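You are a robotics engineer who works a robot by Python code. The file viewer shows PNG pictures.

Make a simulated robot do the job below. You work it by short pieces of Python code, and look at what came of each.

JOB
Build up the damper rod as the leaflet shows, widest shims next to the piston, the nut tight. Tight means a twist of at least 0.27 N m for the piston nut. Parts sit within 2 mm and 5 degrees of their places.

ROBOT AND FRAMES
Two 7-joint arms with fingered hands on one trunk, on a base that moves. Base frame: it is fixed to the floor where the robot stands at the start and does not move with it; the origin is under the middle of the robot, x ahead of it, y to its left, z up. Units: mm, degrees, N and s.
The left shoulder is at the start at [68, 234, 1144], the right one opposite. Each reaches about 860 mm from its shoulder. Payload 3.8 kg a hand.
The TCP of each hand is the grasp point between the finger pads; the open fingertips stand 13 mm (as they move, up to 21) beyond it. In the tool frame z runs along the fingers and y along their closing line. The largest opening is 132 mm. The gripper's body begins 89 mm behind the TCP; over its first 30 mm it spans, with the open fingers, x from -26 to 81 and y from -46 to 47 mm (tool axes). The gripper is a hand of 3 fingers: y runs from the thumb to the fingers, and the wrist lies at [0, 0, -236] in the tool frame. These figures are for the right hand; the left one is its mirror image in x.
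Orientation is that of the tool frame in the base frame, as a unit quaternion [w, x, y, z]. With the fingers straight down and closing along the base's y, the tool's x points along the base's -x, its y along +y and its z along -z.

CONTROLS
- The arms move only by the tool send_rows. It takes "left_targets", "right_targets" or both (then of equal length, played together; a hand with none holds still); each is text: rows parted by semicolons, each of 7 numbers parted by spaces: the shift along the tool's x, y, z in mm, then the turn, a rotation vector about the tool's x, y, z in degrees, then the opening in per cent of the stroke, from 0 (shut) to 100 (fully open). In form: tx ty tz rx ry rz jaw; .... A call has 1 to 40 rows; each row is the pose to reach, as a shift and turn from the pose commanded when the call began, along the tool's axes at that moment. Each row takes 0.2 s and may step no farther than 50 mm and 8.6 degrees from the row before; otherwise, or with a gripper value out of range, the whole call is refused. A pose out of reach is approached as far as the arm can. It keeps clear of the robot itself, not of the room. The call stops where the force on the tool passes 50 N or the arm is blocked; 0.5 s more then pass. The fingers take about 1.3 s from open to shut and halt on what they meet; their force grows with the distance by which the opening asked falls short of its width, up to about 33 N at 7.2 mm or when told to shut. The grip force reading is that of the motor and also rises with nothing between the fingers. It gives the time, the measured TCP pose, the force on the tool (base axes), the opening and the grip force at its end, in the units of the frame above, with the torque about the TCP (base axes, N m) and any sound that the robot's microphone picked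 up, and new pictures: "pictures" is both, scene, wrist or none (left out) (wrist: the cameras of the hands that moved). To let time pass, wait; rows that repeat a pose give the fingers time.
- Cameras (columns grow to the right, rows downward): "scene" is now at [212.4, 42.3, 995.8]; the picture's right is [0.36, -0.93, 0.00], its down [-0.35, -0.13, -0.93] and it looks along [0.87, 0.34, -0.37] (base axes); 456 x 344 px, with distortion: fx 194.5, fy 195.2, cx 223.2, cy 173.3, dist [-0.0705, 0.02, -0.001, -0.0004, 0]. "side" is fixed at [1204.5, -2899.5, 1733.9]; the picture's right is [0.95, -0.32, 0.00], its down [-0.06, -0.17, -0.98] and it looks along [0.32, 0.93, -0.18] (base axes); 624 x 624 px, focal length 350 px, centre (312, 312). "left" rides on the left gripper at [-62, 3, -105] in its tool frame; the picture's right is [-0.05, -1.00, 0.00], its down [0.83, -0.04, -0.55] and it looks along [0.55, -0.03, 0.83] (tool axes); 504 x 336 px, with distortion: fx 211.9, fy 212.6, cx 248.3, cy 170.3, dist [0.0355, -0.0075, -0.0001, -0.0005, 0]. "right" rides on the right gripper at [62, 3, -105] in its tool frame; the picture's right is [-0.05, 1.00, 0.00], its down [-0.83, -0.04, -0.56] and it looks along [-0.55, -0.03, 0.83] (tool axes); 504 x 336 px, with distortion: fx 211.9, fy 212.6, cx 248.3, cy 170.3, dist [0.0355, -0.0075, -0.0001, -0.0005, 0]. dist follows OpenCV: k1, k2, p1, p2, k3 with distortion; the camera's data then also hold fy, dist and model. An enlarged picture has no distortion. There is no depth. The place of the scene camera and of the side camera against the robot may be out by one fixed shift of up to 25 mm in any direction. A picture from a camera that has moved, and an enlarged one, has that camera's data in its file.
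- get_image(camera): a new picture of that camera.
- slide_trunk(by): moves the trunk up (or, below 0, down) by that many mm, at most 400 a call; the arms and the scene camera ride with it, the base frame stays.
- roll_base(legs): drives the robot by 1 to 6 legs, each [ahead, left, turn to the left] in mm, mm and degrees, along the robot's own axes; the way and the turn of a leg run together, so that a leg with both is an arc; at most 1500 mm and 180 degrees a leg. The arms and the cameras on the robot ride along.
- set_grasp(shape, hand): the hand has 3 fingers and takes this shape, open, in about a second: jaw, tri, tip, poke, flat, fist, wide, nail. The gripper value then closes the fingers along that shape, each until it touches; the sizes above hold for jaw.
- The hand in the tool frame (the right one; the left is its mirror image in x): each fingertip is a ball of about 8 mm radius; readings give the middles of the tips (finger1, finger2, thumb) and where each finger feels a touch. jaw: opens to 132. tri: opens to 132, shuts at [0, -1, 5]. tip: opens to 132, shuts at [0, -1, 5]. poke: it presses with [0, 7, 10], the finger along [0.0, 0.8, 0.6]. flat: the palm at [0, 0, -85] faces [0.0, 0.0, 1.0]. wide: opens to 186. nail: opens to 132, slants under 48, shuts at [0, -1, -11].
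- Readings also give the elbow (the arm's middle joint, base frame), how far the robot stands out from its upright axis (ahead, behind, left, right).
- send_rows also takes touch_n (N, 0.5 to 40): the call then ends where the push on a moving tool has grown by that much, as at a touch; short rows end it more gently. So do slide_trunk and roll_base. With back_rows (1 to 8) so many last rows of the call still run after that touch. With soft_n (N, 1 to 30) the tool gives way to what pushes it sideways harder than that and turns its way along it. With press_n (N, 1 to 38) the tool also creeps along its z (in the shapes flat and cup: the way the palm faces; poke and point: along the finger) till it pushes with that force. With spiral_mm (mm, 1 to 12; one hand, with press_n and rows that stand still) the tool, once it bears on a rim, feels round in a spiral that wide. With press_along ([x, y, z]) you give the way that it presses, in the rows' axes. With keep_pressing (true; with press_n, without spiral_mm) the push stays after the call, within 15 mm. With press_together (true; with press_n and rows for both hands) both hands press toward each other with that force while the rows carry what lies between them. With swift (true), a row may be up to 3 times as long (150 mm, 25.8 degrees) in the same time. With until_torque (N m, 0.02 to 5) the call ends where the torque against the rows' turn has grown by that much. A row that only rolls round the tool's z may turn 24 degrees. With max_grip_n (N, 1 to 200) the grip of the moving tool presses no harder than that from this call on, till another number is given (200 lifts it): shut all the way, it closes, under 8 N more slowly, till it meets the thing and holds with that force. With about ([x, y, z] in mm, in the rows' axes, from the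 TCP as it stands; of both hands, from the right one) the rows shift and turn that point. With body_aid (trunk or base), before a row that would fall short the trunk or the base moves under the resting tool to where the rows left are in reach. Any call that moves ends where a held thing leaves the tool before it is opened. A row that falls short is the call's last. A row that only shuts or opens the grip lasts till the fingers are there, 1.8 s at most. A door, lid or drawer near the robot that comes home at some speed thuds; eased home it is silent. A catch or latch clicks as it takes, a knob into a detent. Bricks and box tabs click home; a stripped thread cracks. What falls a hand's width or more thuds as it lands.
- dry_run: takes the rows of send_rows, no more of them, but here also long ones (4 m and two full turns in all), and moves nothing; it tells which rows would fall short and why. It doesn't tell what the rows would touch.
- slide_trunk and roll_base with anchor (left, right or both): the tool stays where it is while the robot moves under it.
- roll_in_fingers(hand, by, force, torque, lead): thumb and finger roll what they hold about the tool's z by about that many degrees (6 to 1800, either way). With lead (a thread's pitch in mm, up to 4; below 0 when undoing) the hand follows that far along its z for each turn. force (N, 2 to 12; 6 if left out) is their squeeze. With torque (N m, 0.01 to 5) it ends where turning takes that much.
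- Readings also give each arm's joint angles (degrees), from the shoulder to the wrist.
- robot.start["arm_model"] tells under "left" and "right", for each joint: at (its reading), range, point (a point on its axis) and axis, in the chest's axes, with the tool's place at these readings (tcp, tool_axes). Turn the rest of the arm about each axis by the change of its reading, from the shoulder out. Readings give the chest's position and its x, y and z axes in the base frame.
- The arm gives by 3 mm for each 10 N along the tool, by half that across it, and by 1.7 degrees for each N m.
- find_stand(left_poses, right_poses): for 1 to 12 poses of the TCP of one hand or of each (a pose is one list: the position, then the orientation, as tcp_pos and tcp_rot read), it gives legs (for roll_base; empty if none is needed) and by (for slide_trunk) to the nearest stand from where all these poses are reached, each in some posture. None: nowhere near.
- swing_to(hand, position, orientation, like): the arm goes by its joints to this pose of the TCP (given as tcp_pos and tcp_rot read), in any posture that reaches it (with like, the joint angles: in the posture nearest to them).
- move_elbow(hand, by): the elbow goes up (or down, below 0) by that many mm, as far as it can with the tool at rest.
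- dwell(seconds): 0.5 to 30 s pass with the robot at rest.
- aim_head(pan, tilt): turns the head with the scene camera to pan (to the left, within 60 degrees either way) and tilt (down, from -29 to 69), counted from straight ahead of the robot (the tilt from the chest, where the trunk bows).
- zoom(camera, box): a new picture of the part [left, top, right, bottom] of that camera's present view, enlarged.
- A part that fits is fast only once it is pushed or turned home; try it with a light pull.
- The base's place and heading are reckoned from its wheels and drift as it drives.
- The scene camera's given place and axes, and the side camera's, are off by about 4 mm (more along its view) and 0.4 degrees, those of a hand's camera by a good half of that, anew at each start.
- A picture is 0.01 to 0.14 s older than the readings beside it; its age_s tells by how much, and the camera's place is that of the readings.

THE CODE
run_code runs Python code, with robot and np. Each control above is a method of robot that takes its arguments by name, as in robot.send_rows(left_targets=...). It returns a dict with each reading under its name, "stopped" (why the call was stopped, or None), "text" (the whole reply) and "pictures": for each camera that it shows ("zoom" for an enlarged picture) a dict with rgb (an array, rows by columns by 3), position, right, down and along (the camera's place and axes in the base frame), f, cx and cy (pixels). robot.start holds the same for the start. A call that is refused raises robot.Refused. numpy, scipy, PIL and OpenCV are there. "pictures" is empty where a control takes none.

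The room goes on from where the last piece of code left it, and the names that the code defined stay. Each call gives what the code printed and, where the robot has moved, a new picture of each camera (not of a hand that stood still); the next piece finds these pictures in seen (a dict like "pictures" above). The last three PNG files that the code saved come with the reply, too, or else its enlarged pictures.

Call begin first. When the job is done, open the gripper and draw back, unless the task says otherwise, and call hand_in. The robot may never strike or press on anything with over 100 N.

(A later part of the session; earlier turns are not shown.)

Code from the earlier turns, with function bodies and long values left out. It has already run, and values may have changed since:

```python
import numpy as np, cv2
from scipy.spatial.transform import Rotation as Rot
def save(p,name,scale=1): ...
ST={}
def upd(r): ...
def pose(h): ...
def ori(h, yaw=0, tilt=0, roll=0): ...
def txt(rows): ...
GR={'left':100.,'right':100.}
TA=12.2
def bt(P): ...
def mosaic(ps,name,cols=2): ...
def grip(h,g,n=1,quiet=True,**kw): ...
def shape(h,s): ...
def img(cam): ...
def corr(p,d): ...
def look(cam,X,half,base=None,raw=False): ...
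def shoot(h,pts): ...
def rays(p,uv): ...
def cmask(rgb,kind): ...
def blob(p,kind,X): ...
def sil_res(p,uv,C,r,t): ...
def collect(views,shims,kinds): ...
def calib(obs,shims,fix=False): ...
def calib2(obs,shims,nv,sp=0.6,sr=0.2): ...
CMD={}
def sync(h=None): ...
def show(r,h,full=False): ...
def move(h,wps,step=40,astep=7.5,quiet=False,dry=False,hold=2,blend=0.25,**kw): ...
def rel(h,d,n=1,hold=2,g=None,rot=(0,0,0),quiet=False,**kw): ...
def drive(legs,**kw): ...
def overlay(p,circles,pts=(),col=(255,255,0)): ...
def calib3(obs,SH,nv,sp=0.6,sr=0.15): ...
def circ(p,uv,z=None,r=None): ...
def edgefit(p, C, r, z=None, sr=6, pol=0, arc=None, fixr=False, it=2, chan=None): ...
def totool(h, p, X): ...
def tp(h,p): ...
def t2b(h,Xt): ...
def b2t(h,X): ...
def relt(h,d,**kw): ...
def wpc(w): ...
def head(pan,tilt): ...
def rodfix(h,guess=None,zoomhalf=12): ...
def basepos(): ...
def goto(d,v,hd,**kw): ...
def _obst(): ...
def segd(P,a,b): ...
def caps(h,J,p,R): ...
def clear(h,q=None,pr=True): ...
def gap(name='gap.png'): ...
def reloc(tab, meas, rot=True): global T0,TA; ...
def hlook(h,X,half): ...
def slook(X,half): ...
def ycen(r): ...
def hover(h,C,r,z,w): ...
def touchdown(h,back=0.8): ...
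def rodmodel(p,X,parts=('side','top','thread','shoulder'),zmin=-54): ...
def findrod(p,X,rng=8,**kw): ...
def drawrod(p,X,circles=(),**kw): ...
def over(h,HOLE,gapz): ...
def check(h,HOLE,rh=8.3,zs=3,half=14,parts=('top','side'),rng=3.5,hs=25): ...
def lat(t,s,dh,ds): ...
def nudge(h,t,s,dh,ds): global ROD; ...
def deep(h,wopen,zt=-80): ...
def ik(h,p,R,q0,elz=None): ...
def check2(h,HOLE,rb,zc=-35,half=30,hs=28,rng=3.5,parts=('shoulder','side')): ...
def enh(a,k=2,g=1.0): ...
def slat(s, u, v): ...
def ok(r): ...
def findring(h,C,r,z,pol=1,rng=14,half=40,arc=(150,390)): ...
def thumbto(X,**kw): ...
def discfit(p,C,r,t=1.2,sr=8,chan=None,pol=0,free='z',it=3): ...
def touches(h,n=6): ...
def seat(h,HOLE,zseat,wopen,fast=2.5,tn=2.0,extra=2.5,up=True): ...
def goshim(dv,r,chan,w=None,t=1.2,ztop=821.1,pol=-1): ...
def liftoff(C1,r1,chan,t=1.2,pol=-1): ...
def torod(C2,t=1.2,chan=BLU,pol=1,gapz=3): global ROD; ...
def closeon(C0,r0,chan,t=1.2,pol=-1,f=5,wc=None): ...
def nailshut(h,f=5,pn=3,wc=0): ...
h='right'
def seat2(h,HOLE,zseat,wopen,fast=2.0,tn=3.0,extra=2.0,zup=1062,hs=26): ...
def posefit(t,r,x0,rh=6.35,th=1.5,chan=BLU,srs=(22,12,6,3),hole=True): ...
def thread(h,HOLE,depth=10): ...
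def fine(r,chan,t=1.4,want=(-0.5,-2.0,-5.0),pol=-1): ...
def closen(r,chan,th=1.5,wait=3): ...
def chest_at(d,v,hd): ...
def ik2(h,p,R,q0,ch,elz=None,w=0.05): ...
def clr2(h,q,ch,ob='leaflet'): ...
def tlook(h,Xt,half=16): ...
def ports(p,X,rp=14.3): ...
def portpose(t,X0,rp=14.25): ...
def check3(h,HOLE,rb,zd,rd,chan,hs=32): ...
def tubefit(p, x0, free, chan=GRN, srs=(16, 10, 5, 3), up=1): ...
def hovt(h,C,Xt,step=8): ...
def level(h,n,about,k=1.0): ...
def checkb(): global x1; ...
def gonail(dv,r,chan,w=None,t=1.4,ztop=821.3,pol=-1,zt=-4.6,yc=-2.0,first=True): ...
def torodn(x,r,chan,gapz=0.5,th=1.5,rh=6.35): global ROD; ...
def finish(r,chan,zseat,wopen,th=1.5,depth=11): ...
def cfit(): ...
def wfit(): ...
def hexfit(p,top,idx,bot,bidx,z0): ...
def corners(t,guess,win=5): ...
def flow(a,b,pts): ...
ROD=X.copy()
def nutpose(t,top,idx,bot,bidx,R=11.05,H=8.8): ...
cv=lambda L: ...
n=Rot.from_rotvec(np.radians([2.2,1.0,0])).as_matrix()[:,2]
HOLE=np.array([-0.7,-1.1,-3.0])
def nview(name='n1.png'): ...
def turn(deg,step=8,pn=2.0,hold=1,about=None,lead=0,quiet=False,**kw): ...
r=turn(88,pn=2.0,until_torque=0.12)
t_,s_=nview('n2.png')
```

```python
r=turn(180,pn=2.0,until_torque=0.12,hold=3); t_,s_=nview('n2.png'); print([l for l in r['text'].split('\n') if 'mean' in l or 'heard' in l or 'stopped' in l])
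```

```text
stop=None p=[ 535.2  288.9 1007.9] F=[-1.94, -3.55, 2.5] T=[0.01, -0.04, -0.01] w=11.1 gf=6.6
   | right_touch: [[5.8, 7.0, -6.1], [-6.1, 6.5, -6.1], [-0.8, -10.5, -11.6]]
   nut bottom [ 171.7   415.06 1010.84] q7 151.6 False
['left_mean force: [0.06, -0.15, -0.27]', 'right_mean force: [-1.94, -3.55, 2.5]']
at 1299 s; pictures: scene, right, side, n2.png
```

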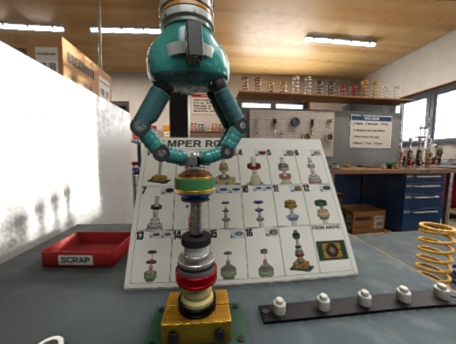

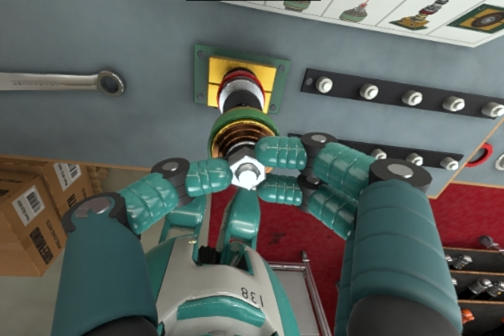

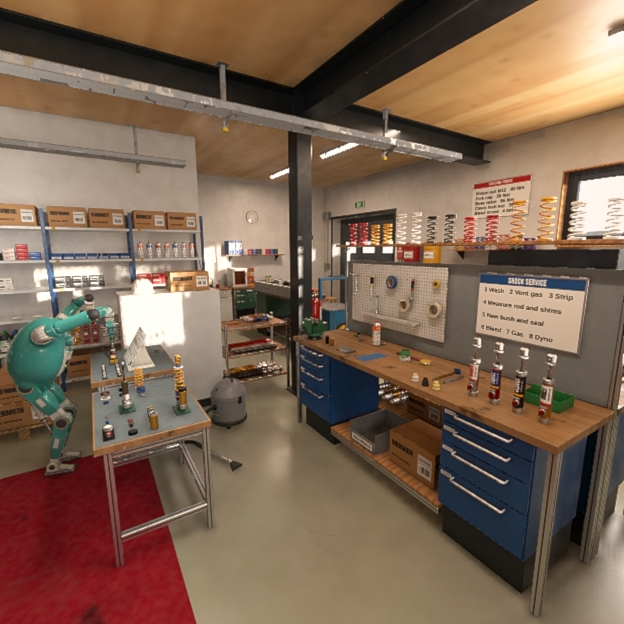

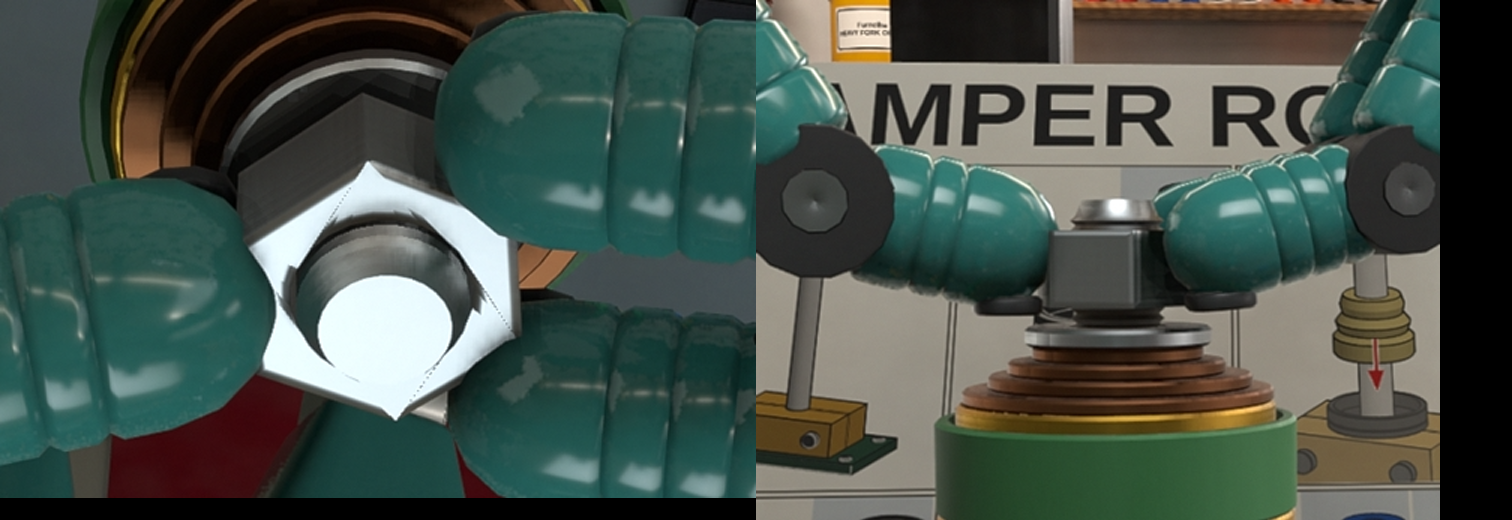

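```python
def yawof(R): 
    v=R@np.array([-1.,0,0]); return np.degrees(np.arctan2(v[1],v[0]))-TA
psi0=yawof(CMD[h][1]); print(psi0)
r=grip(h,wpc(34),n=3); show(r,h); sync(h)
ok(rel(h,[0,0,42],n=6,touch_n=4,quiet=True)); shape(h,'jaw'); grip(h,wpc(34),n=2)
def wind(psi_from,psi_to,z,g=None):
    ps=np.linspace(psi_from,psi_to,int(abs(psi_to-psi_from)//100)+2)[1:]
    p0,R0=CMD[h]; rows=[]; n=int(np.ceil(abs(psi_to-psi_from)/7.5))
    for ps_ in ps:
        R=ori('right',TA+ps_); ok(move(h,[(np.array([ROD[0],ROD[1],z])-R@NT,R,g)],astep=8,hold=0,quiet=True))
    ok(rel(h,[0,0,0],hold=1))
NT=np.array([0,0.5,0.])
psi=psi0+300; wind(psi0,psi,1052); print(ST['right_joint angles'])
t1=hlook(h,ROD-[0,0,10],20); s=slook([ROD[0],ROD[1],1018],20); mosaic([enh(t1['rgb'],2)[:,150:850],enh(s['rgb'],2)[:664,100:800]],'n1.png')
X,sc=findrod(t1,[ROD[0],ROD[1],1025.5],rng=4,parts=('top',)); print(bt(X),sc,bt(ROD))
```

```text
-167.96818094017155
stop=None p=[ 536.4  291.5 1008.2] F=[-0.84, -0.74, 0.3] T=[-0.01, 0.01, 0.03] w=32.0 gf=0.1
stop=None p=[ 534.5  291.3 1052.3] F=[0.17, 0.12, -0.46] T=[-0.01, -0.02, 0.02] w=34.6 gf=0.1
[120.1, 28.4, -63.0, 86.1, 101.3, -103.3, -145.8]
[ 172.62  416.84 1025.5 ] 0.72 [ 173.01  416.32 1028.  ]
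at 1317 s; pictures: scene, right, side, n1.png
```

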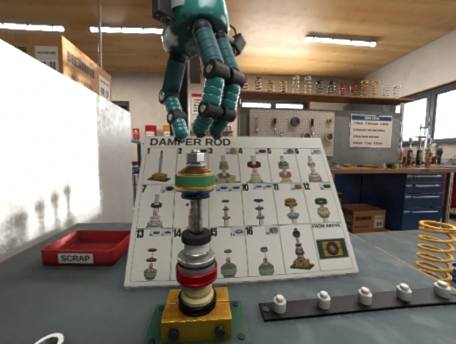

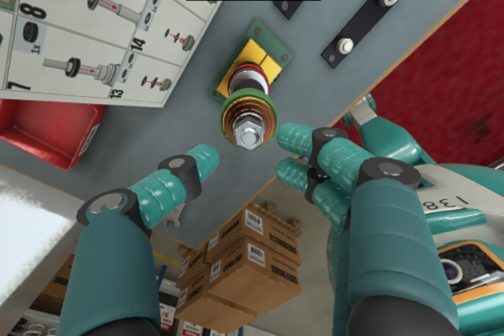

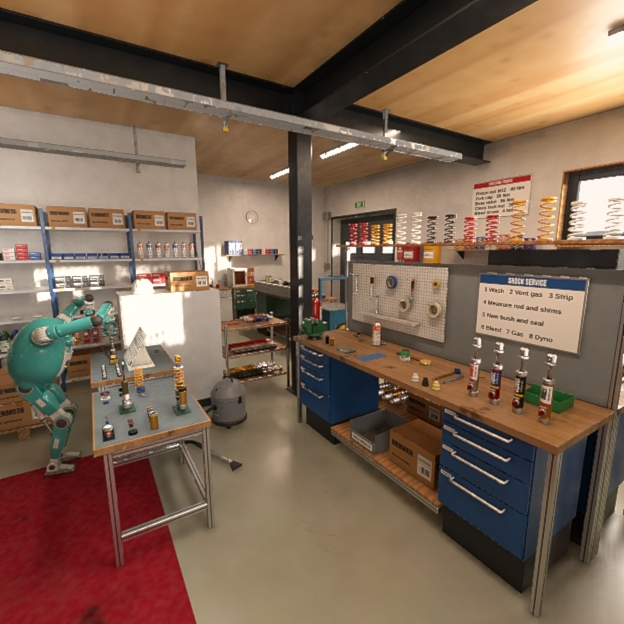

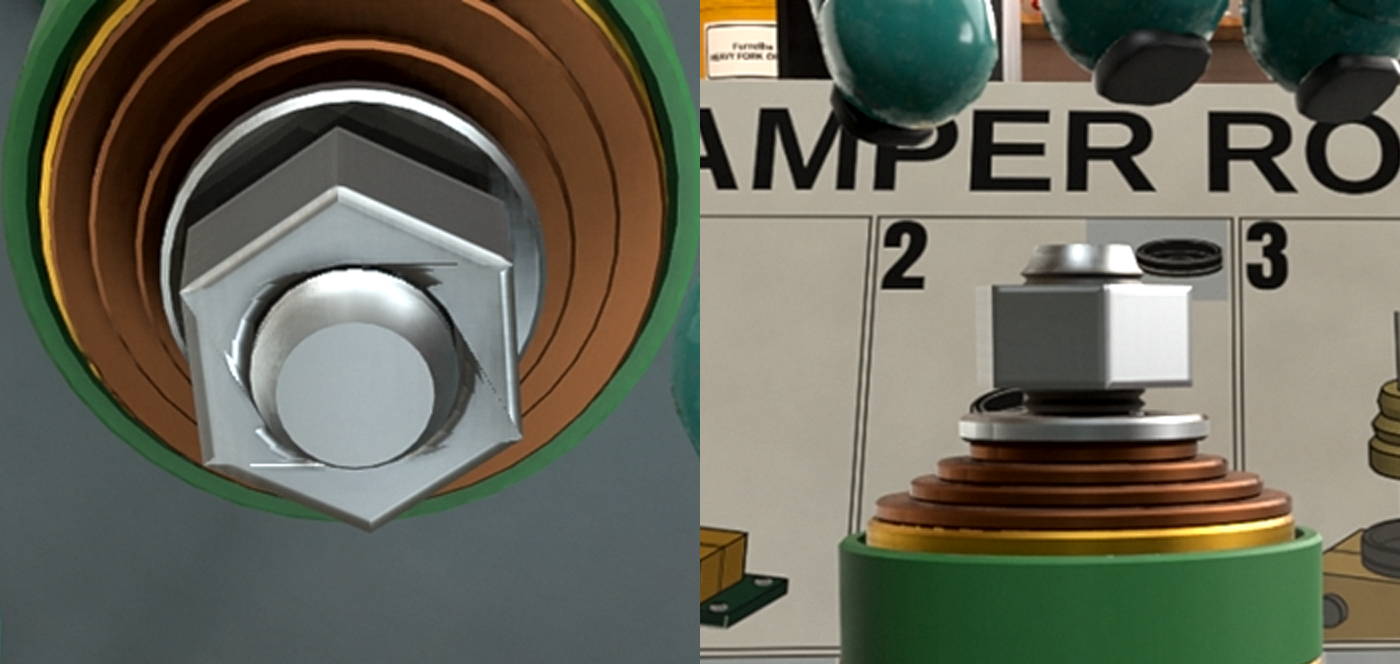

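```python
ROD[:2]=(ROD[:2]+X[:2])/2
R=ori('right',TA+psi+1.5); ok(move(h,[(np.array([ROD[0],ROD[1],1032])-R@NT,R,None)],step=7,hold=0,touch_n=4,quiet=True))
ok(rel(h,[0,0,1021.5-CMD[h][0][2]],n=6,touch_n=3,quiet=True))
r=grip(h,0,n=3,max_grip_n=8); show(r,h); a=touches(h,3); print(a.ravel(),ST['right_mean force'])
HOLE=np.array([0,0,8.]); t_,s_=nview('n1.png')
```

```text
stop=None p=[ 534.9  292.2 1020.4] F=[-0.09, 0.13, 0.01] T=[-0.02, -0.02, -0.01] w=12.4 gf=5.8
   | right_touch: [[6.9, 11.0, 4.8], [-6.4, 8.5, 4.9], [-0.2, -8.4, 4.2]]
[ 6.77 10.8   4.97 -5.93  8.13  4.77  0.17 -7.97  3.63] [-0.06, 0.61, -0.03]
at 1323 s; pictures: scene, right, side, n1.png
```

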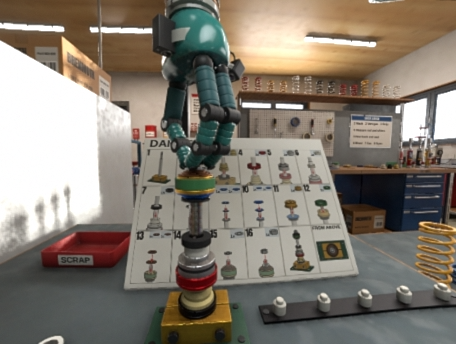

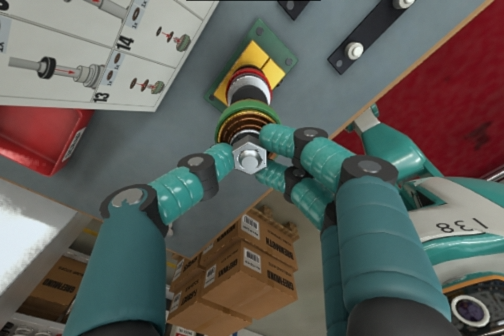

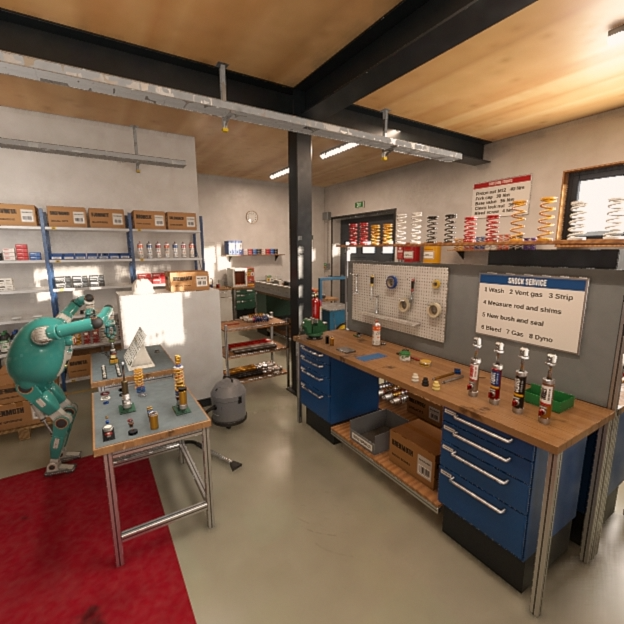

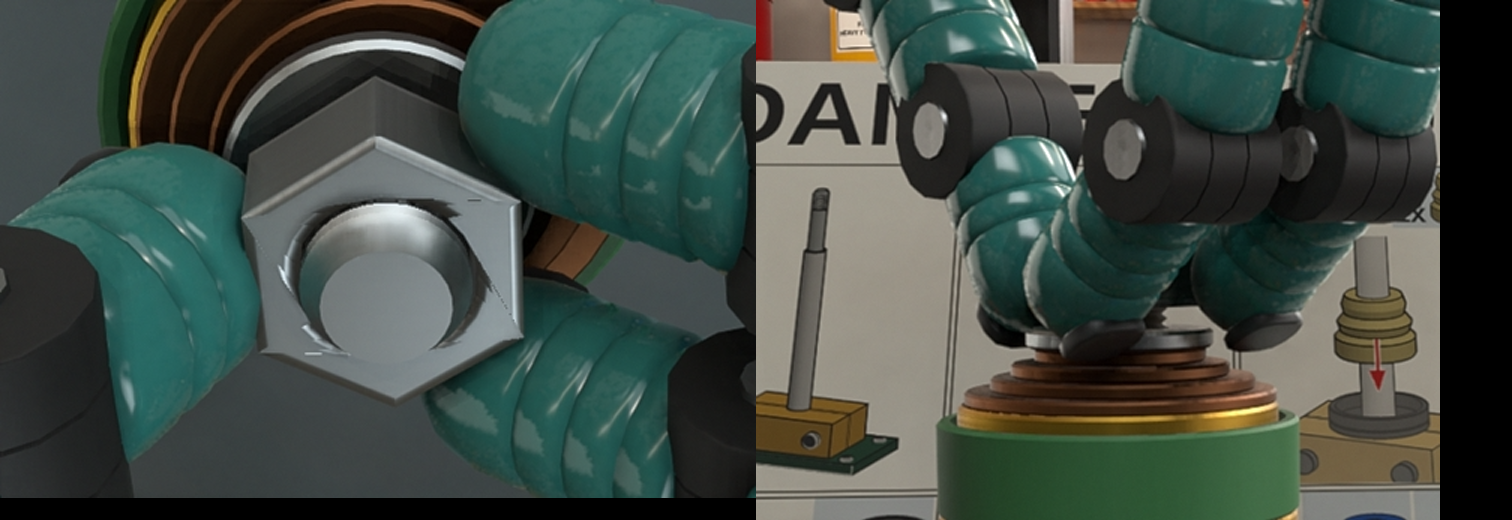

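```python
NT=np.array([0.4,0.8,0.]); HOLE=np.array([0.4,0.8,8.])
psi_a=yawof(CMD[h][1]); q7a=ST['right_joint angles'][6]
r=turn(300,pn=0,lead=1.3,until_torque=0.1,hold=1); t_,s_=nview('n1.png'); print(ST['right_joint angles'][6]-q7a)
```

```text
stop=None p=[ 533.3  292.2 1021.4] F=[-2.0, 0.2, 0.3] T=[0.02, -0.01, 0.03] w=12.4 gf=5.8
   | right_touch: [[7.9, 10.1, 4.9], [-6.6, 8.8, 8.1], [1.1, -7.7, 3.1]]
   nut bottom [ 172.08  416.92 1013.4 ] q7 147.1 False
293.7
at 1332 s; pictures: scene, right, side, n1.png
```

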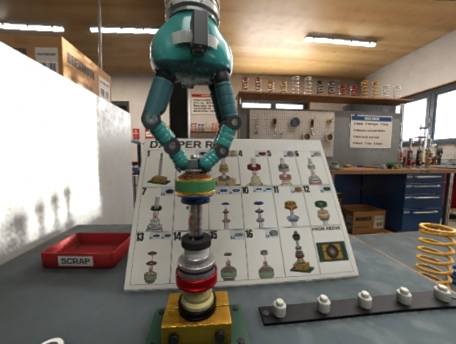

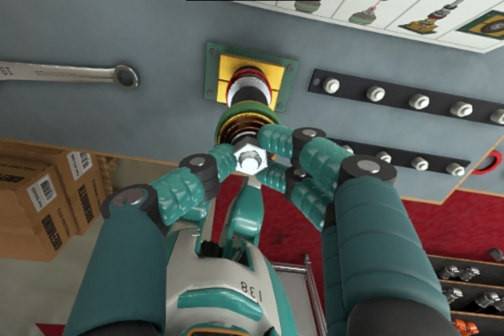

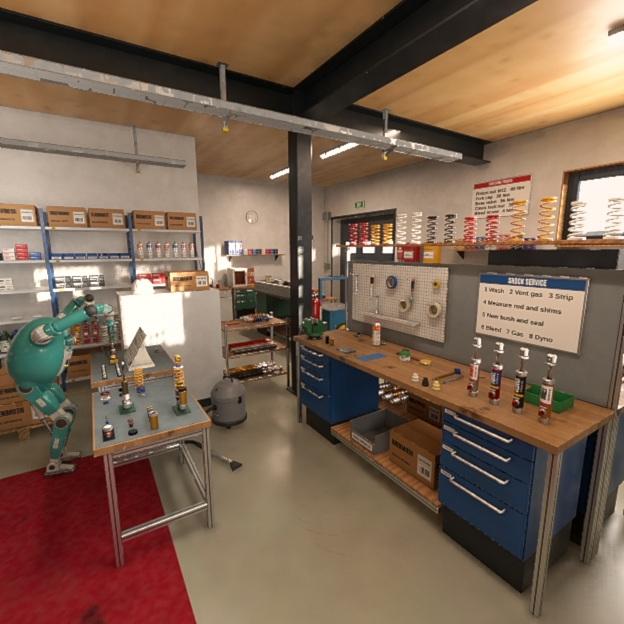

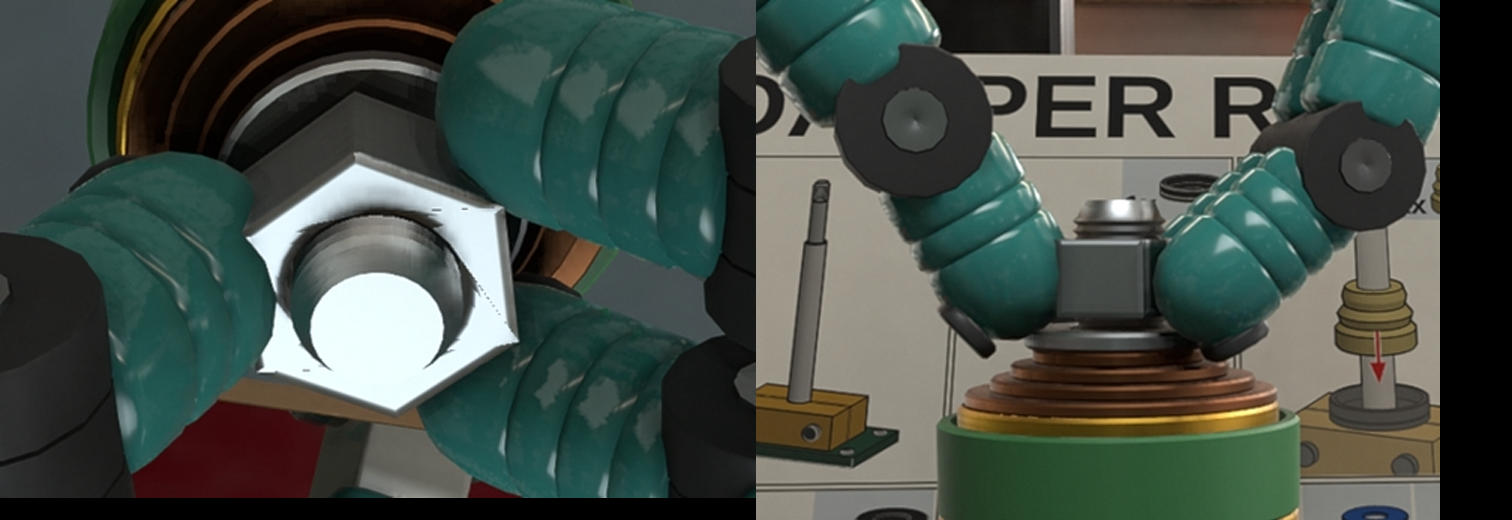

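```python
def regrip(z,back=300,f=8,dpsi=0):
    psi0=yawof(CMD[h][1])
    grip(h,wpc(34),n=3); ok(rel(h,[0,0,14],n=3,hold=0,touch_n=4,quiet=True))
    wind(psi0,psi0+back+dpsi,z+12)
    t1=hlook(h,ROD-[0,0,10],20); s=slook([ROD[0],ROD[1],1018],20); mosaic([enh(t1['rgb'],2)[:,150:850],enh(s['rgb'],2)[:664,100:800]],'n0.png')
    p=np.array([ROD[0],ROD[1],z])-CMD[h][1]@NT
    ok(rel(h,p-CMD[h][0],n=6,touch_n=3,quiet=True))
    r=grip(h,0,n=3,max_grip_n=f); show(r,h); a=touches(h,3); print(a.ravel(),ST['right_mean force'],ST['right_joint angles'][6])
regrip(1022.8,dpsi=1); t_,s_=nview('n1.png')
```

```text
stop=None p=[ 535.   291.5 1034.5] F=[0.11, -0.14, -0.15] T=[0.01, -0.01, 0.01] w=34.5 gf=0.1
stop=None p=[ 535.5  294.3 1022.6] F=[-0.02, -0.21, 0.05] T=[0.03, 0.0, -0.01] w=14.0 gf=5.5
   | right_touch: [[8.1, 11.4, 5.4], [-5.8, 8.6, 5.5], [1.0, -7.7, 3.5]]
[ 7.43 10.83  5.47 -6.17  8.27  8.4   0.   -7.23  4.07] [-0.68, 2.45, 0.12] -147.7
at 1349 s; pictures: scene, right, side, n0.png, n1.png
```

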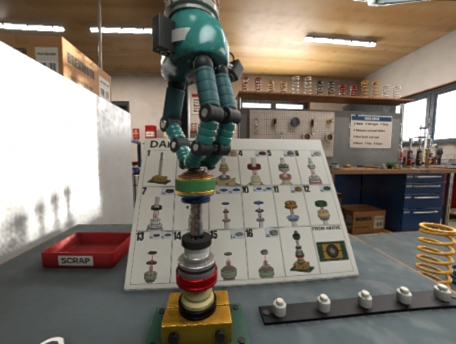

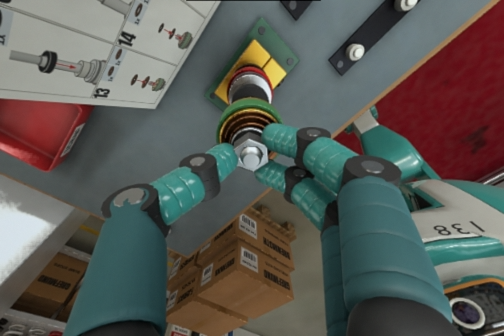

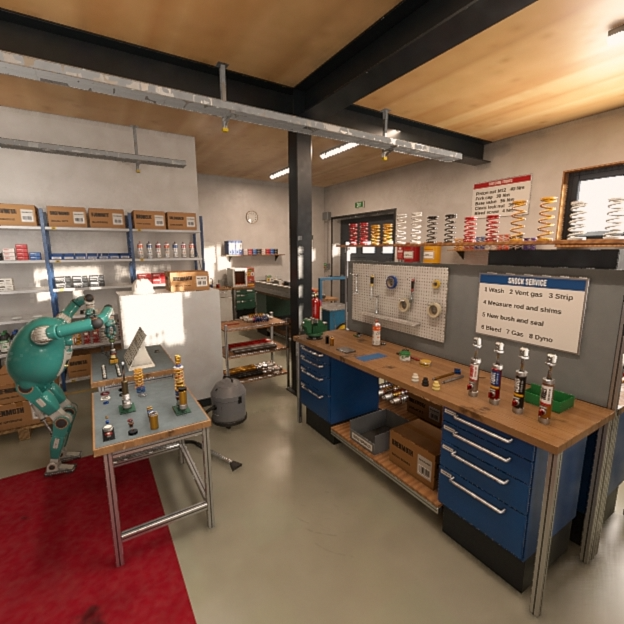

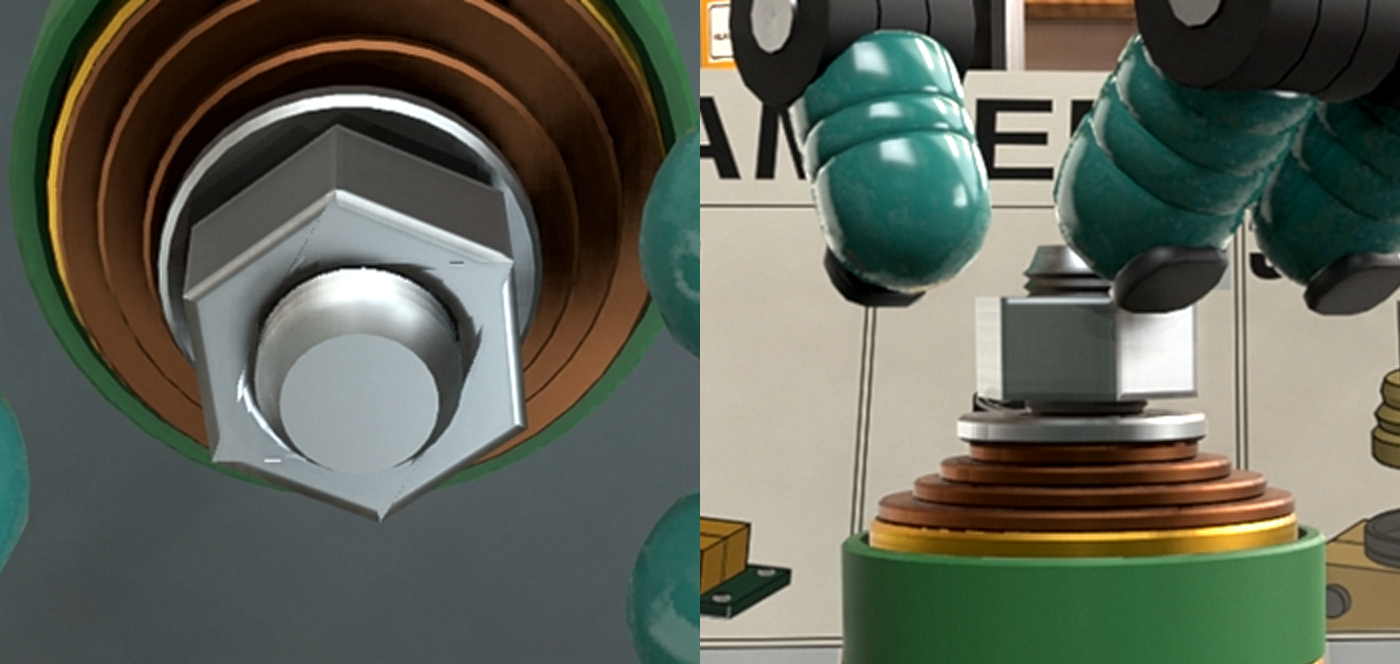

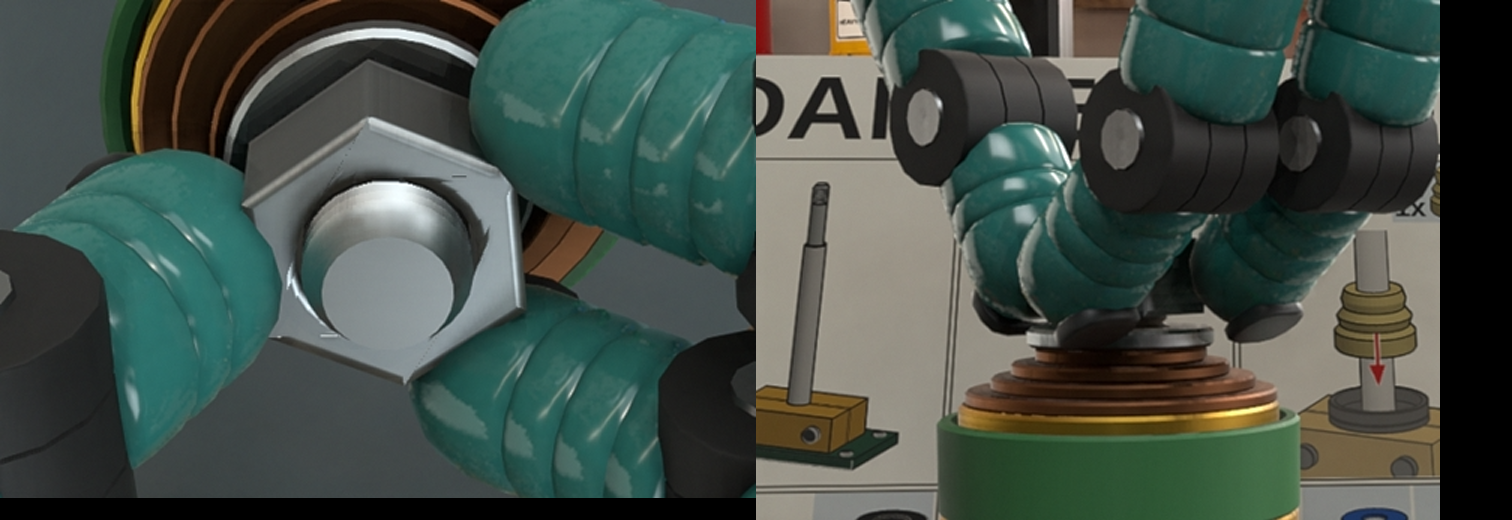

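```python
grip(h,wpc(26),n=2); ok(relt(h,[1.0,0.3,-0.3],quiet=True,rot=(0,0,3)))
r=grip(h,0,n=3,max_grip_n=8); a=touches(h,4); print(a.ravel(),ST['right_mean force'],ST['right_joint angles'][6])
q7a=ST['right_joint angles'][6]
r=turn(300,pn=0,lead=1.3,until_torque=0.1,hold=1); t_,s_=nview('n1.png'); print(ST['right_joint angles'][6]-q7a)
```

```text
[ 5.92  9.82  5.03 -6.   11.18  5.15  0.15 -7.05  4.17] [0.85, 1.78, -0.3] -150.9
stop=None p=[ 533.7  292.  1021.1] F=[-0.2, 2.1, 0.5] T=[-0.02, -0.01, 0.01] w=11.2 gf=7.8
   | right_touch: [[7.4, 9.7, 12.5], [-6.5, 11.6, 13.2], [-0.2, -8.4, 2.7]]
   nut bottom [ 172.5   416.71 1013.1 ] q7 144.9 False
295.8
at 1363 s; pictures: scene, right, side, n1.png
```

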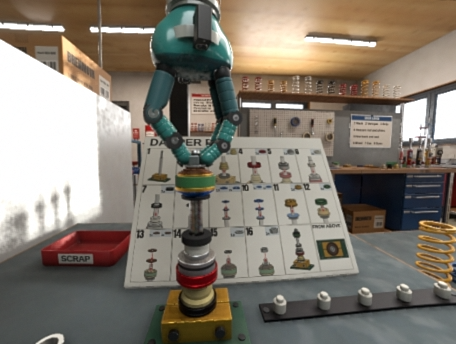

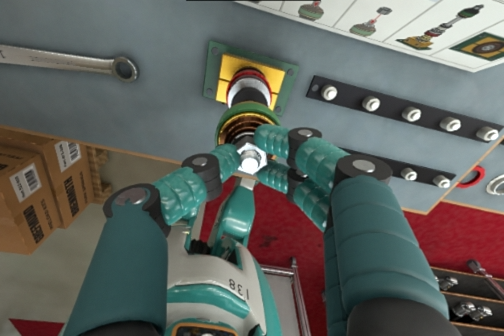

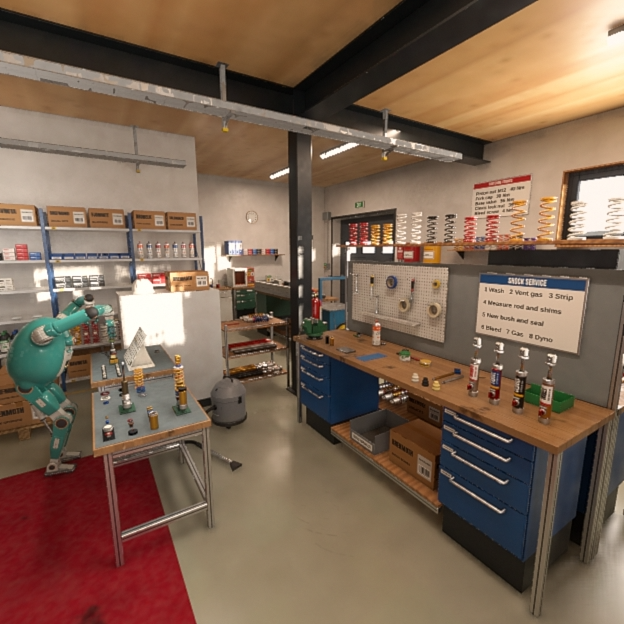

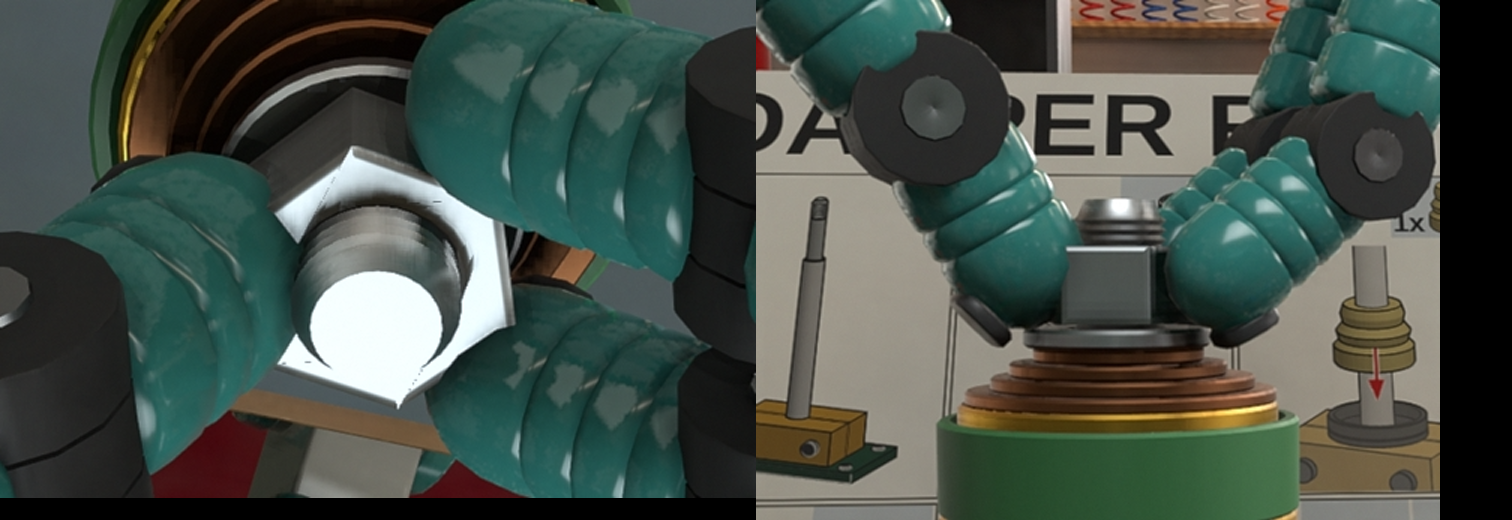

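```python
zc=CMD[h][0][2]; psi0=yawof(CMD[h][1]); print(zc,psi0)
grip(h,wpc(34),n=3); ok(rel(h,[0,0,14],n=3,hold=0,touch_n=4,quiet=True))
NT=np.array([0.,1.2,0.]); wind(psi0,psi0+185,1035)
t1=hlook(h,ROD-[0,0,10],20); s=slook([ROD[0],ROD[1],1018],20); mosaic([enh(t1['rgb'],2)[:,150:850],enh(s['rgb'],2)[:664,100:800]],'n0.png')
X,sc=findrod(t1,[ROD[0],ROD[1],1025.5],rng=4,parts=('top',)); print(bt(X),sc,bt(ROD),b2t(h,X))
```

```text
1021.1 -162.90269046997975
stop=None p=[ 536.   290.5 1035.3] F=[-0.03, 0.11, -0.24] T=[0.0, -0.01, 0.02] w=32.2 gf=0.0
[ 173.34  415.18 1025.5 ] 0.6 [ 172.81  416.58 1028.  ] [ 0.12 -0.24  9.63]
at 1372 s; pictures: scene, right, side, n0.png
```

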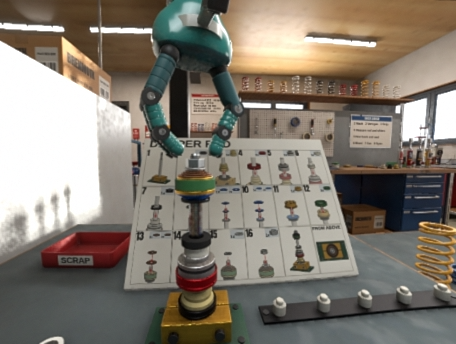

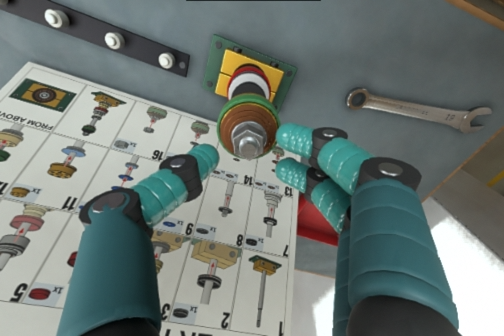

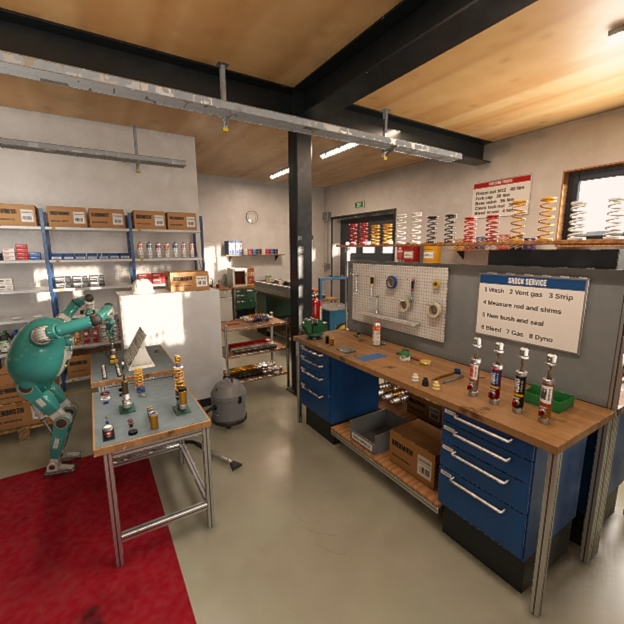

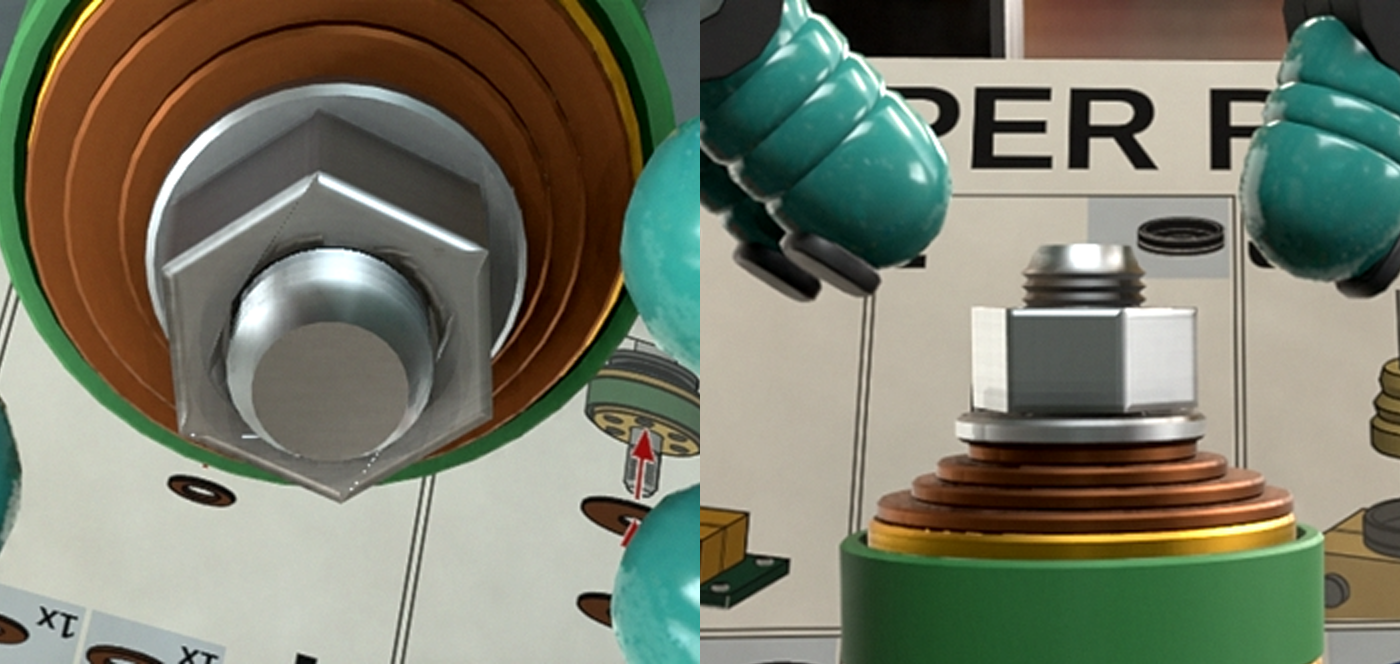

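```python
psi=yawof(CMD[h][1]); AX=t2b(h,[0.1,-0.24,9.6]); R=ori('right',TA+psi,0,3.0); NT=np.array([0.1,0.7,4.5])
ok(move(h,[(np.array([AX[0],AX[1],1026])-R@NT,R,None)],step=5,hold=0,touch_n=4,quiet=True,blend=0))
ok(rel(h,[0,0,1022.7-CMD[h][0][2]],n=6,touch_n=3,quiet=True))
r=grip(h,0,n=3,max_grip_n=12); a=touches(h,4); print(a.ravel(),ST['right_mean force'],ST['right_joint angles'][6],ST['right_finger_force'])
HOLE=NT.copy(); t_,s_=nview('n1.png')
```

```text
[ 6.95 11.88  4.85 -5.62  9.18  5.93 -0.23 -6.85  5.05] [0.42, -1.98, -0.66] -37.6 8.5
at 1379 s; pictures: scene, right, side, n1.png
```

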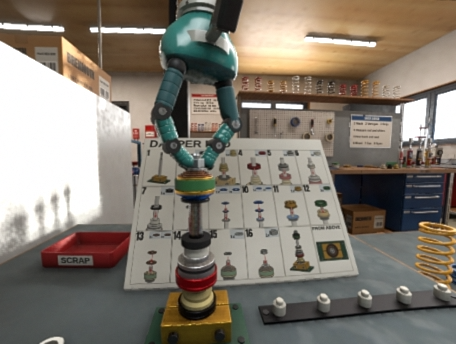

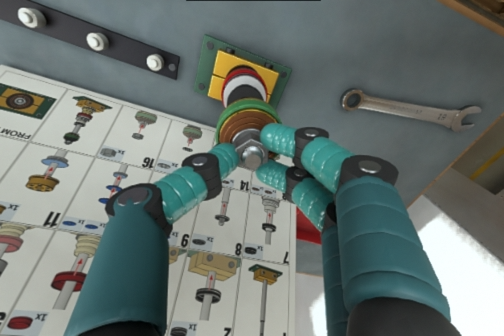

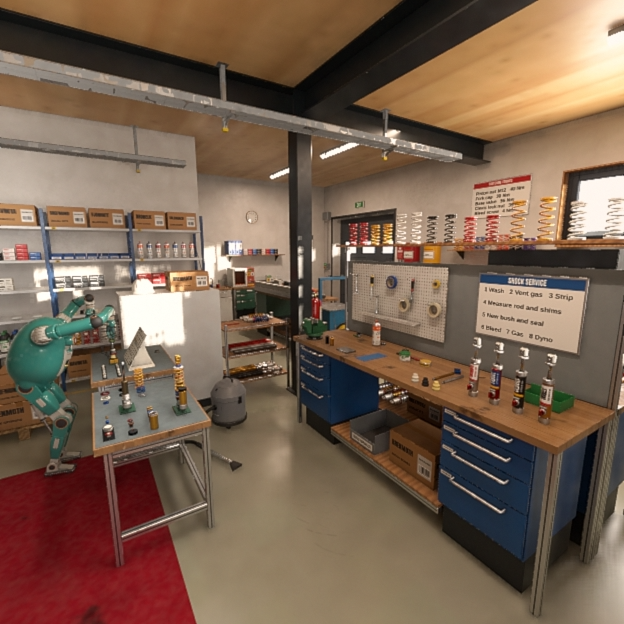

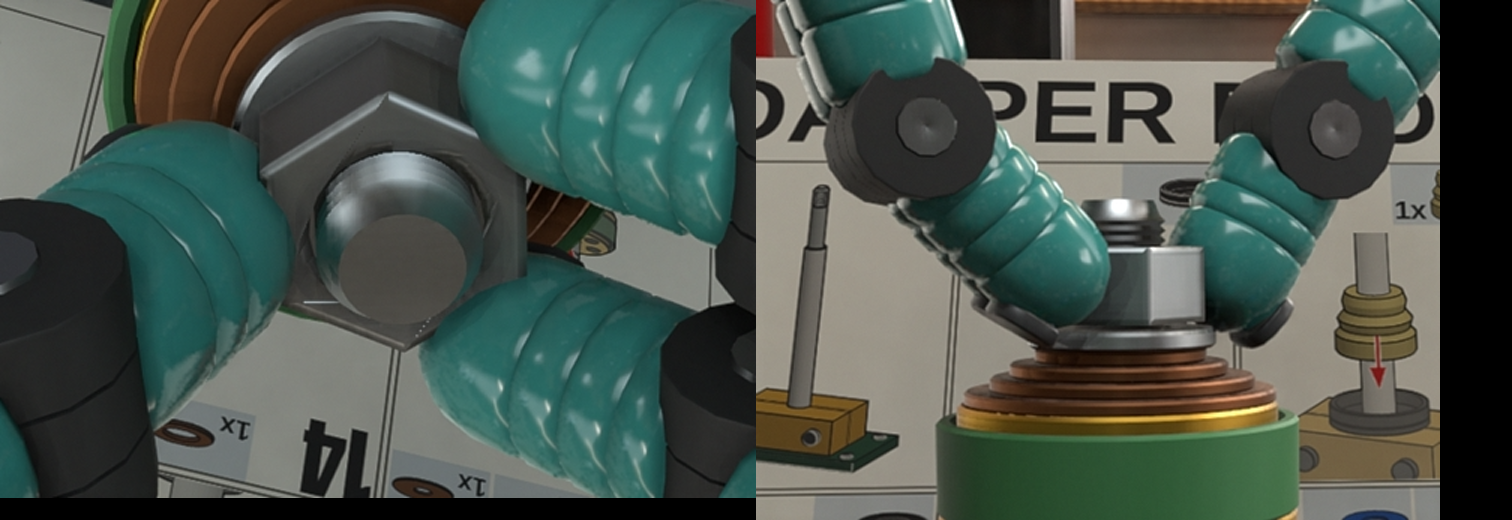

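```python
grip(h,wpc(26),n=2); ok(relt(h,[0.9,0.6,-0.9],quiet=True))
r=grip(h,0,n=3,max_grip_n=14); a=touches(h,4); print(a.ravel(),ST['right_mean force'],ST['right_finger_force'])
def tq(n=6):
    T=[]
    for i in range(n):
        r=upd(robot.dwell(seconds=0.5)); F=np.array(r['right_force']); T.append(np.array(r['right_ft_torque'])+np.cross(-(CMD[h][1]@HOLE)/1000,F))
    return np.mean(T,0)
T0z=tq(10); print('rest torque',T0z.round(3)); HOLE=np.array([0.1,1.0,5.])
q7a=ST['right_joint angles'][6]; psia=yawof(pose(h)[1])
r=turn(150,step=4,pn=0,lead=0.6,until_torque=0.1,hold=1); print(psia-yawof(pose(h)[1]),tq(4).round(3)); t_,s_=nview('n1.png')
```

```text
[ 7.03 10.65  4.08 -7.15  8.75  5.28  0.   -6.95  4.35] [1.11, -1.77, 0.39] 14.0
rest torque [ 0.01 -0.01  0.01]
stop=None p=[ 532.9  290.7 1021.8] F=[-4.8, -0.7, 1.0] T=[-0.01, -0.01, -0.01] w=11.5 gf=14.0
   | right_touch: [[6.6, 9.8, 4.0], [-7.0, 9.1, 4.2], [0.3, -6.4, 4.3]]
   nut bottom [ 171.84  415.56 1016.86] q7 112.8 False
149.7730475438374 [ 0.01 -0.    0.01]
at 1400 s; pictures: scene, right, side, n1.png
```

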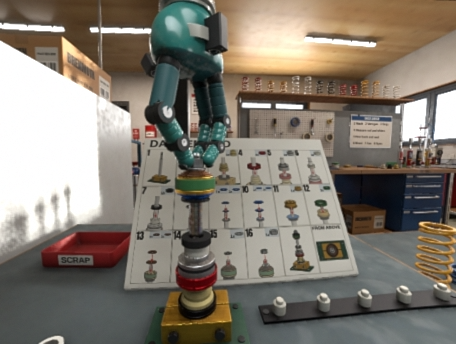

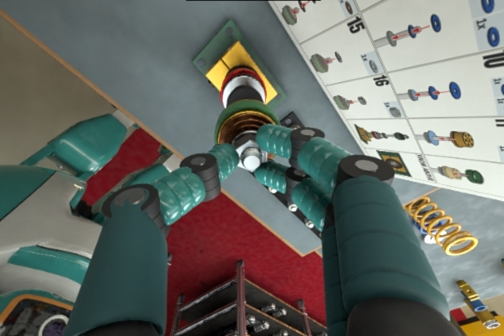

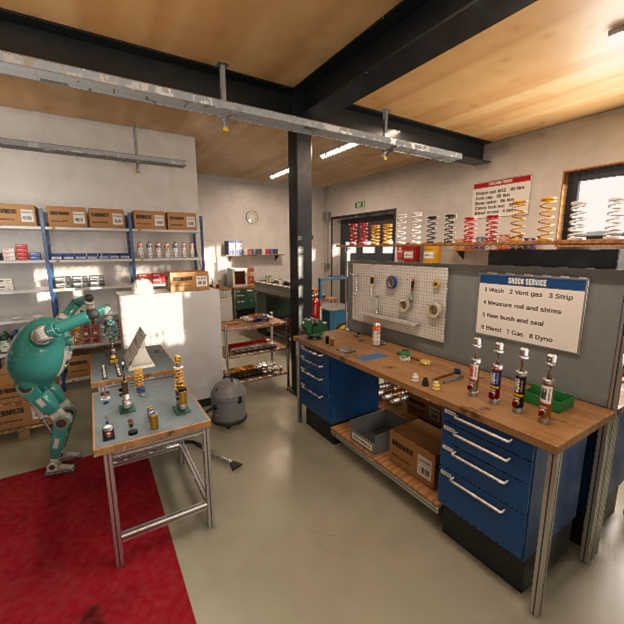

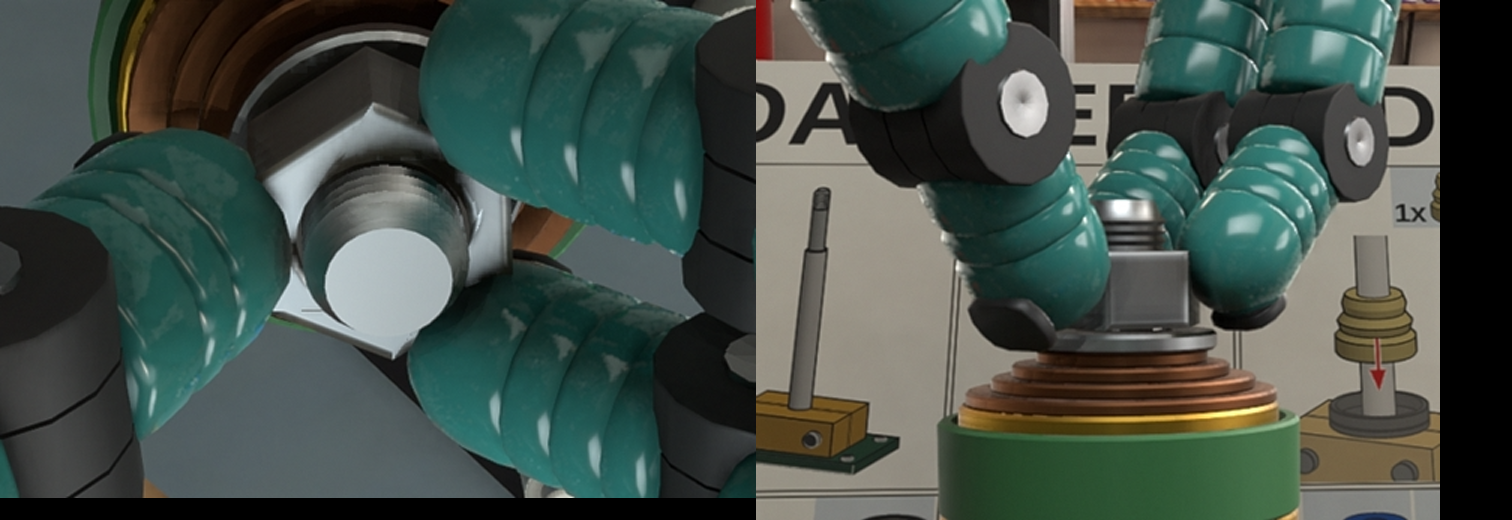

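```python
psi0=yawof(CMD[h][1]); print(psi0)
grip(h,wpc(34),n=3); ok(rel(h,[0,0,16],n=3,hold=0,touch_n=4,quiet=True))
NT=np.array([0.,1.2,0.]); wind(psi0,psi0+240,1037)
t1=hlook(h,ROD-[0,0,10],20); s=slook([ROD[0],ROD[1],1018],20); mosaic([enh(t1['rgb'],2)[:,150:850],enh(s['rgb'],2)[:664,100:800]],'n0.png')
s2=slook([ROD[0],ROD[1],998],32); save(enh(s2['rgb'],2),'n1.png')
X,sc=findrod(t1,[ROD[0],ROD[1],1025.5],rng=4,parts=('top',)); print(bt(X),sc,bt(ROD),b2t(h,X),ST['right_joint angles'][6])
```

```text
-127.53136162280336
stop=None p=[ 536.8  291.3 1037.1] F=[0.37, -0.12, -0.15] T=[-0.02, 0.02, -0.01] w=34.8 gf=0.0
[ 172.44  417.18 1025.5 ] 0.68 [ 172.81  416.58 1028.  ] [-1.    1.42 11.65] -126.6
at 1412 s; pictures: scene, right, side, n0.png, n1.png
```

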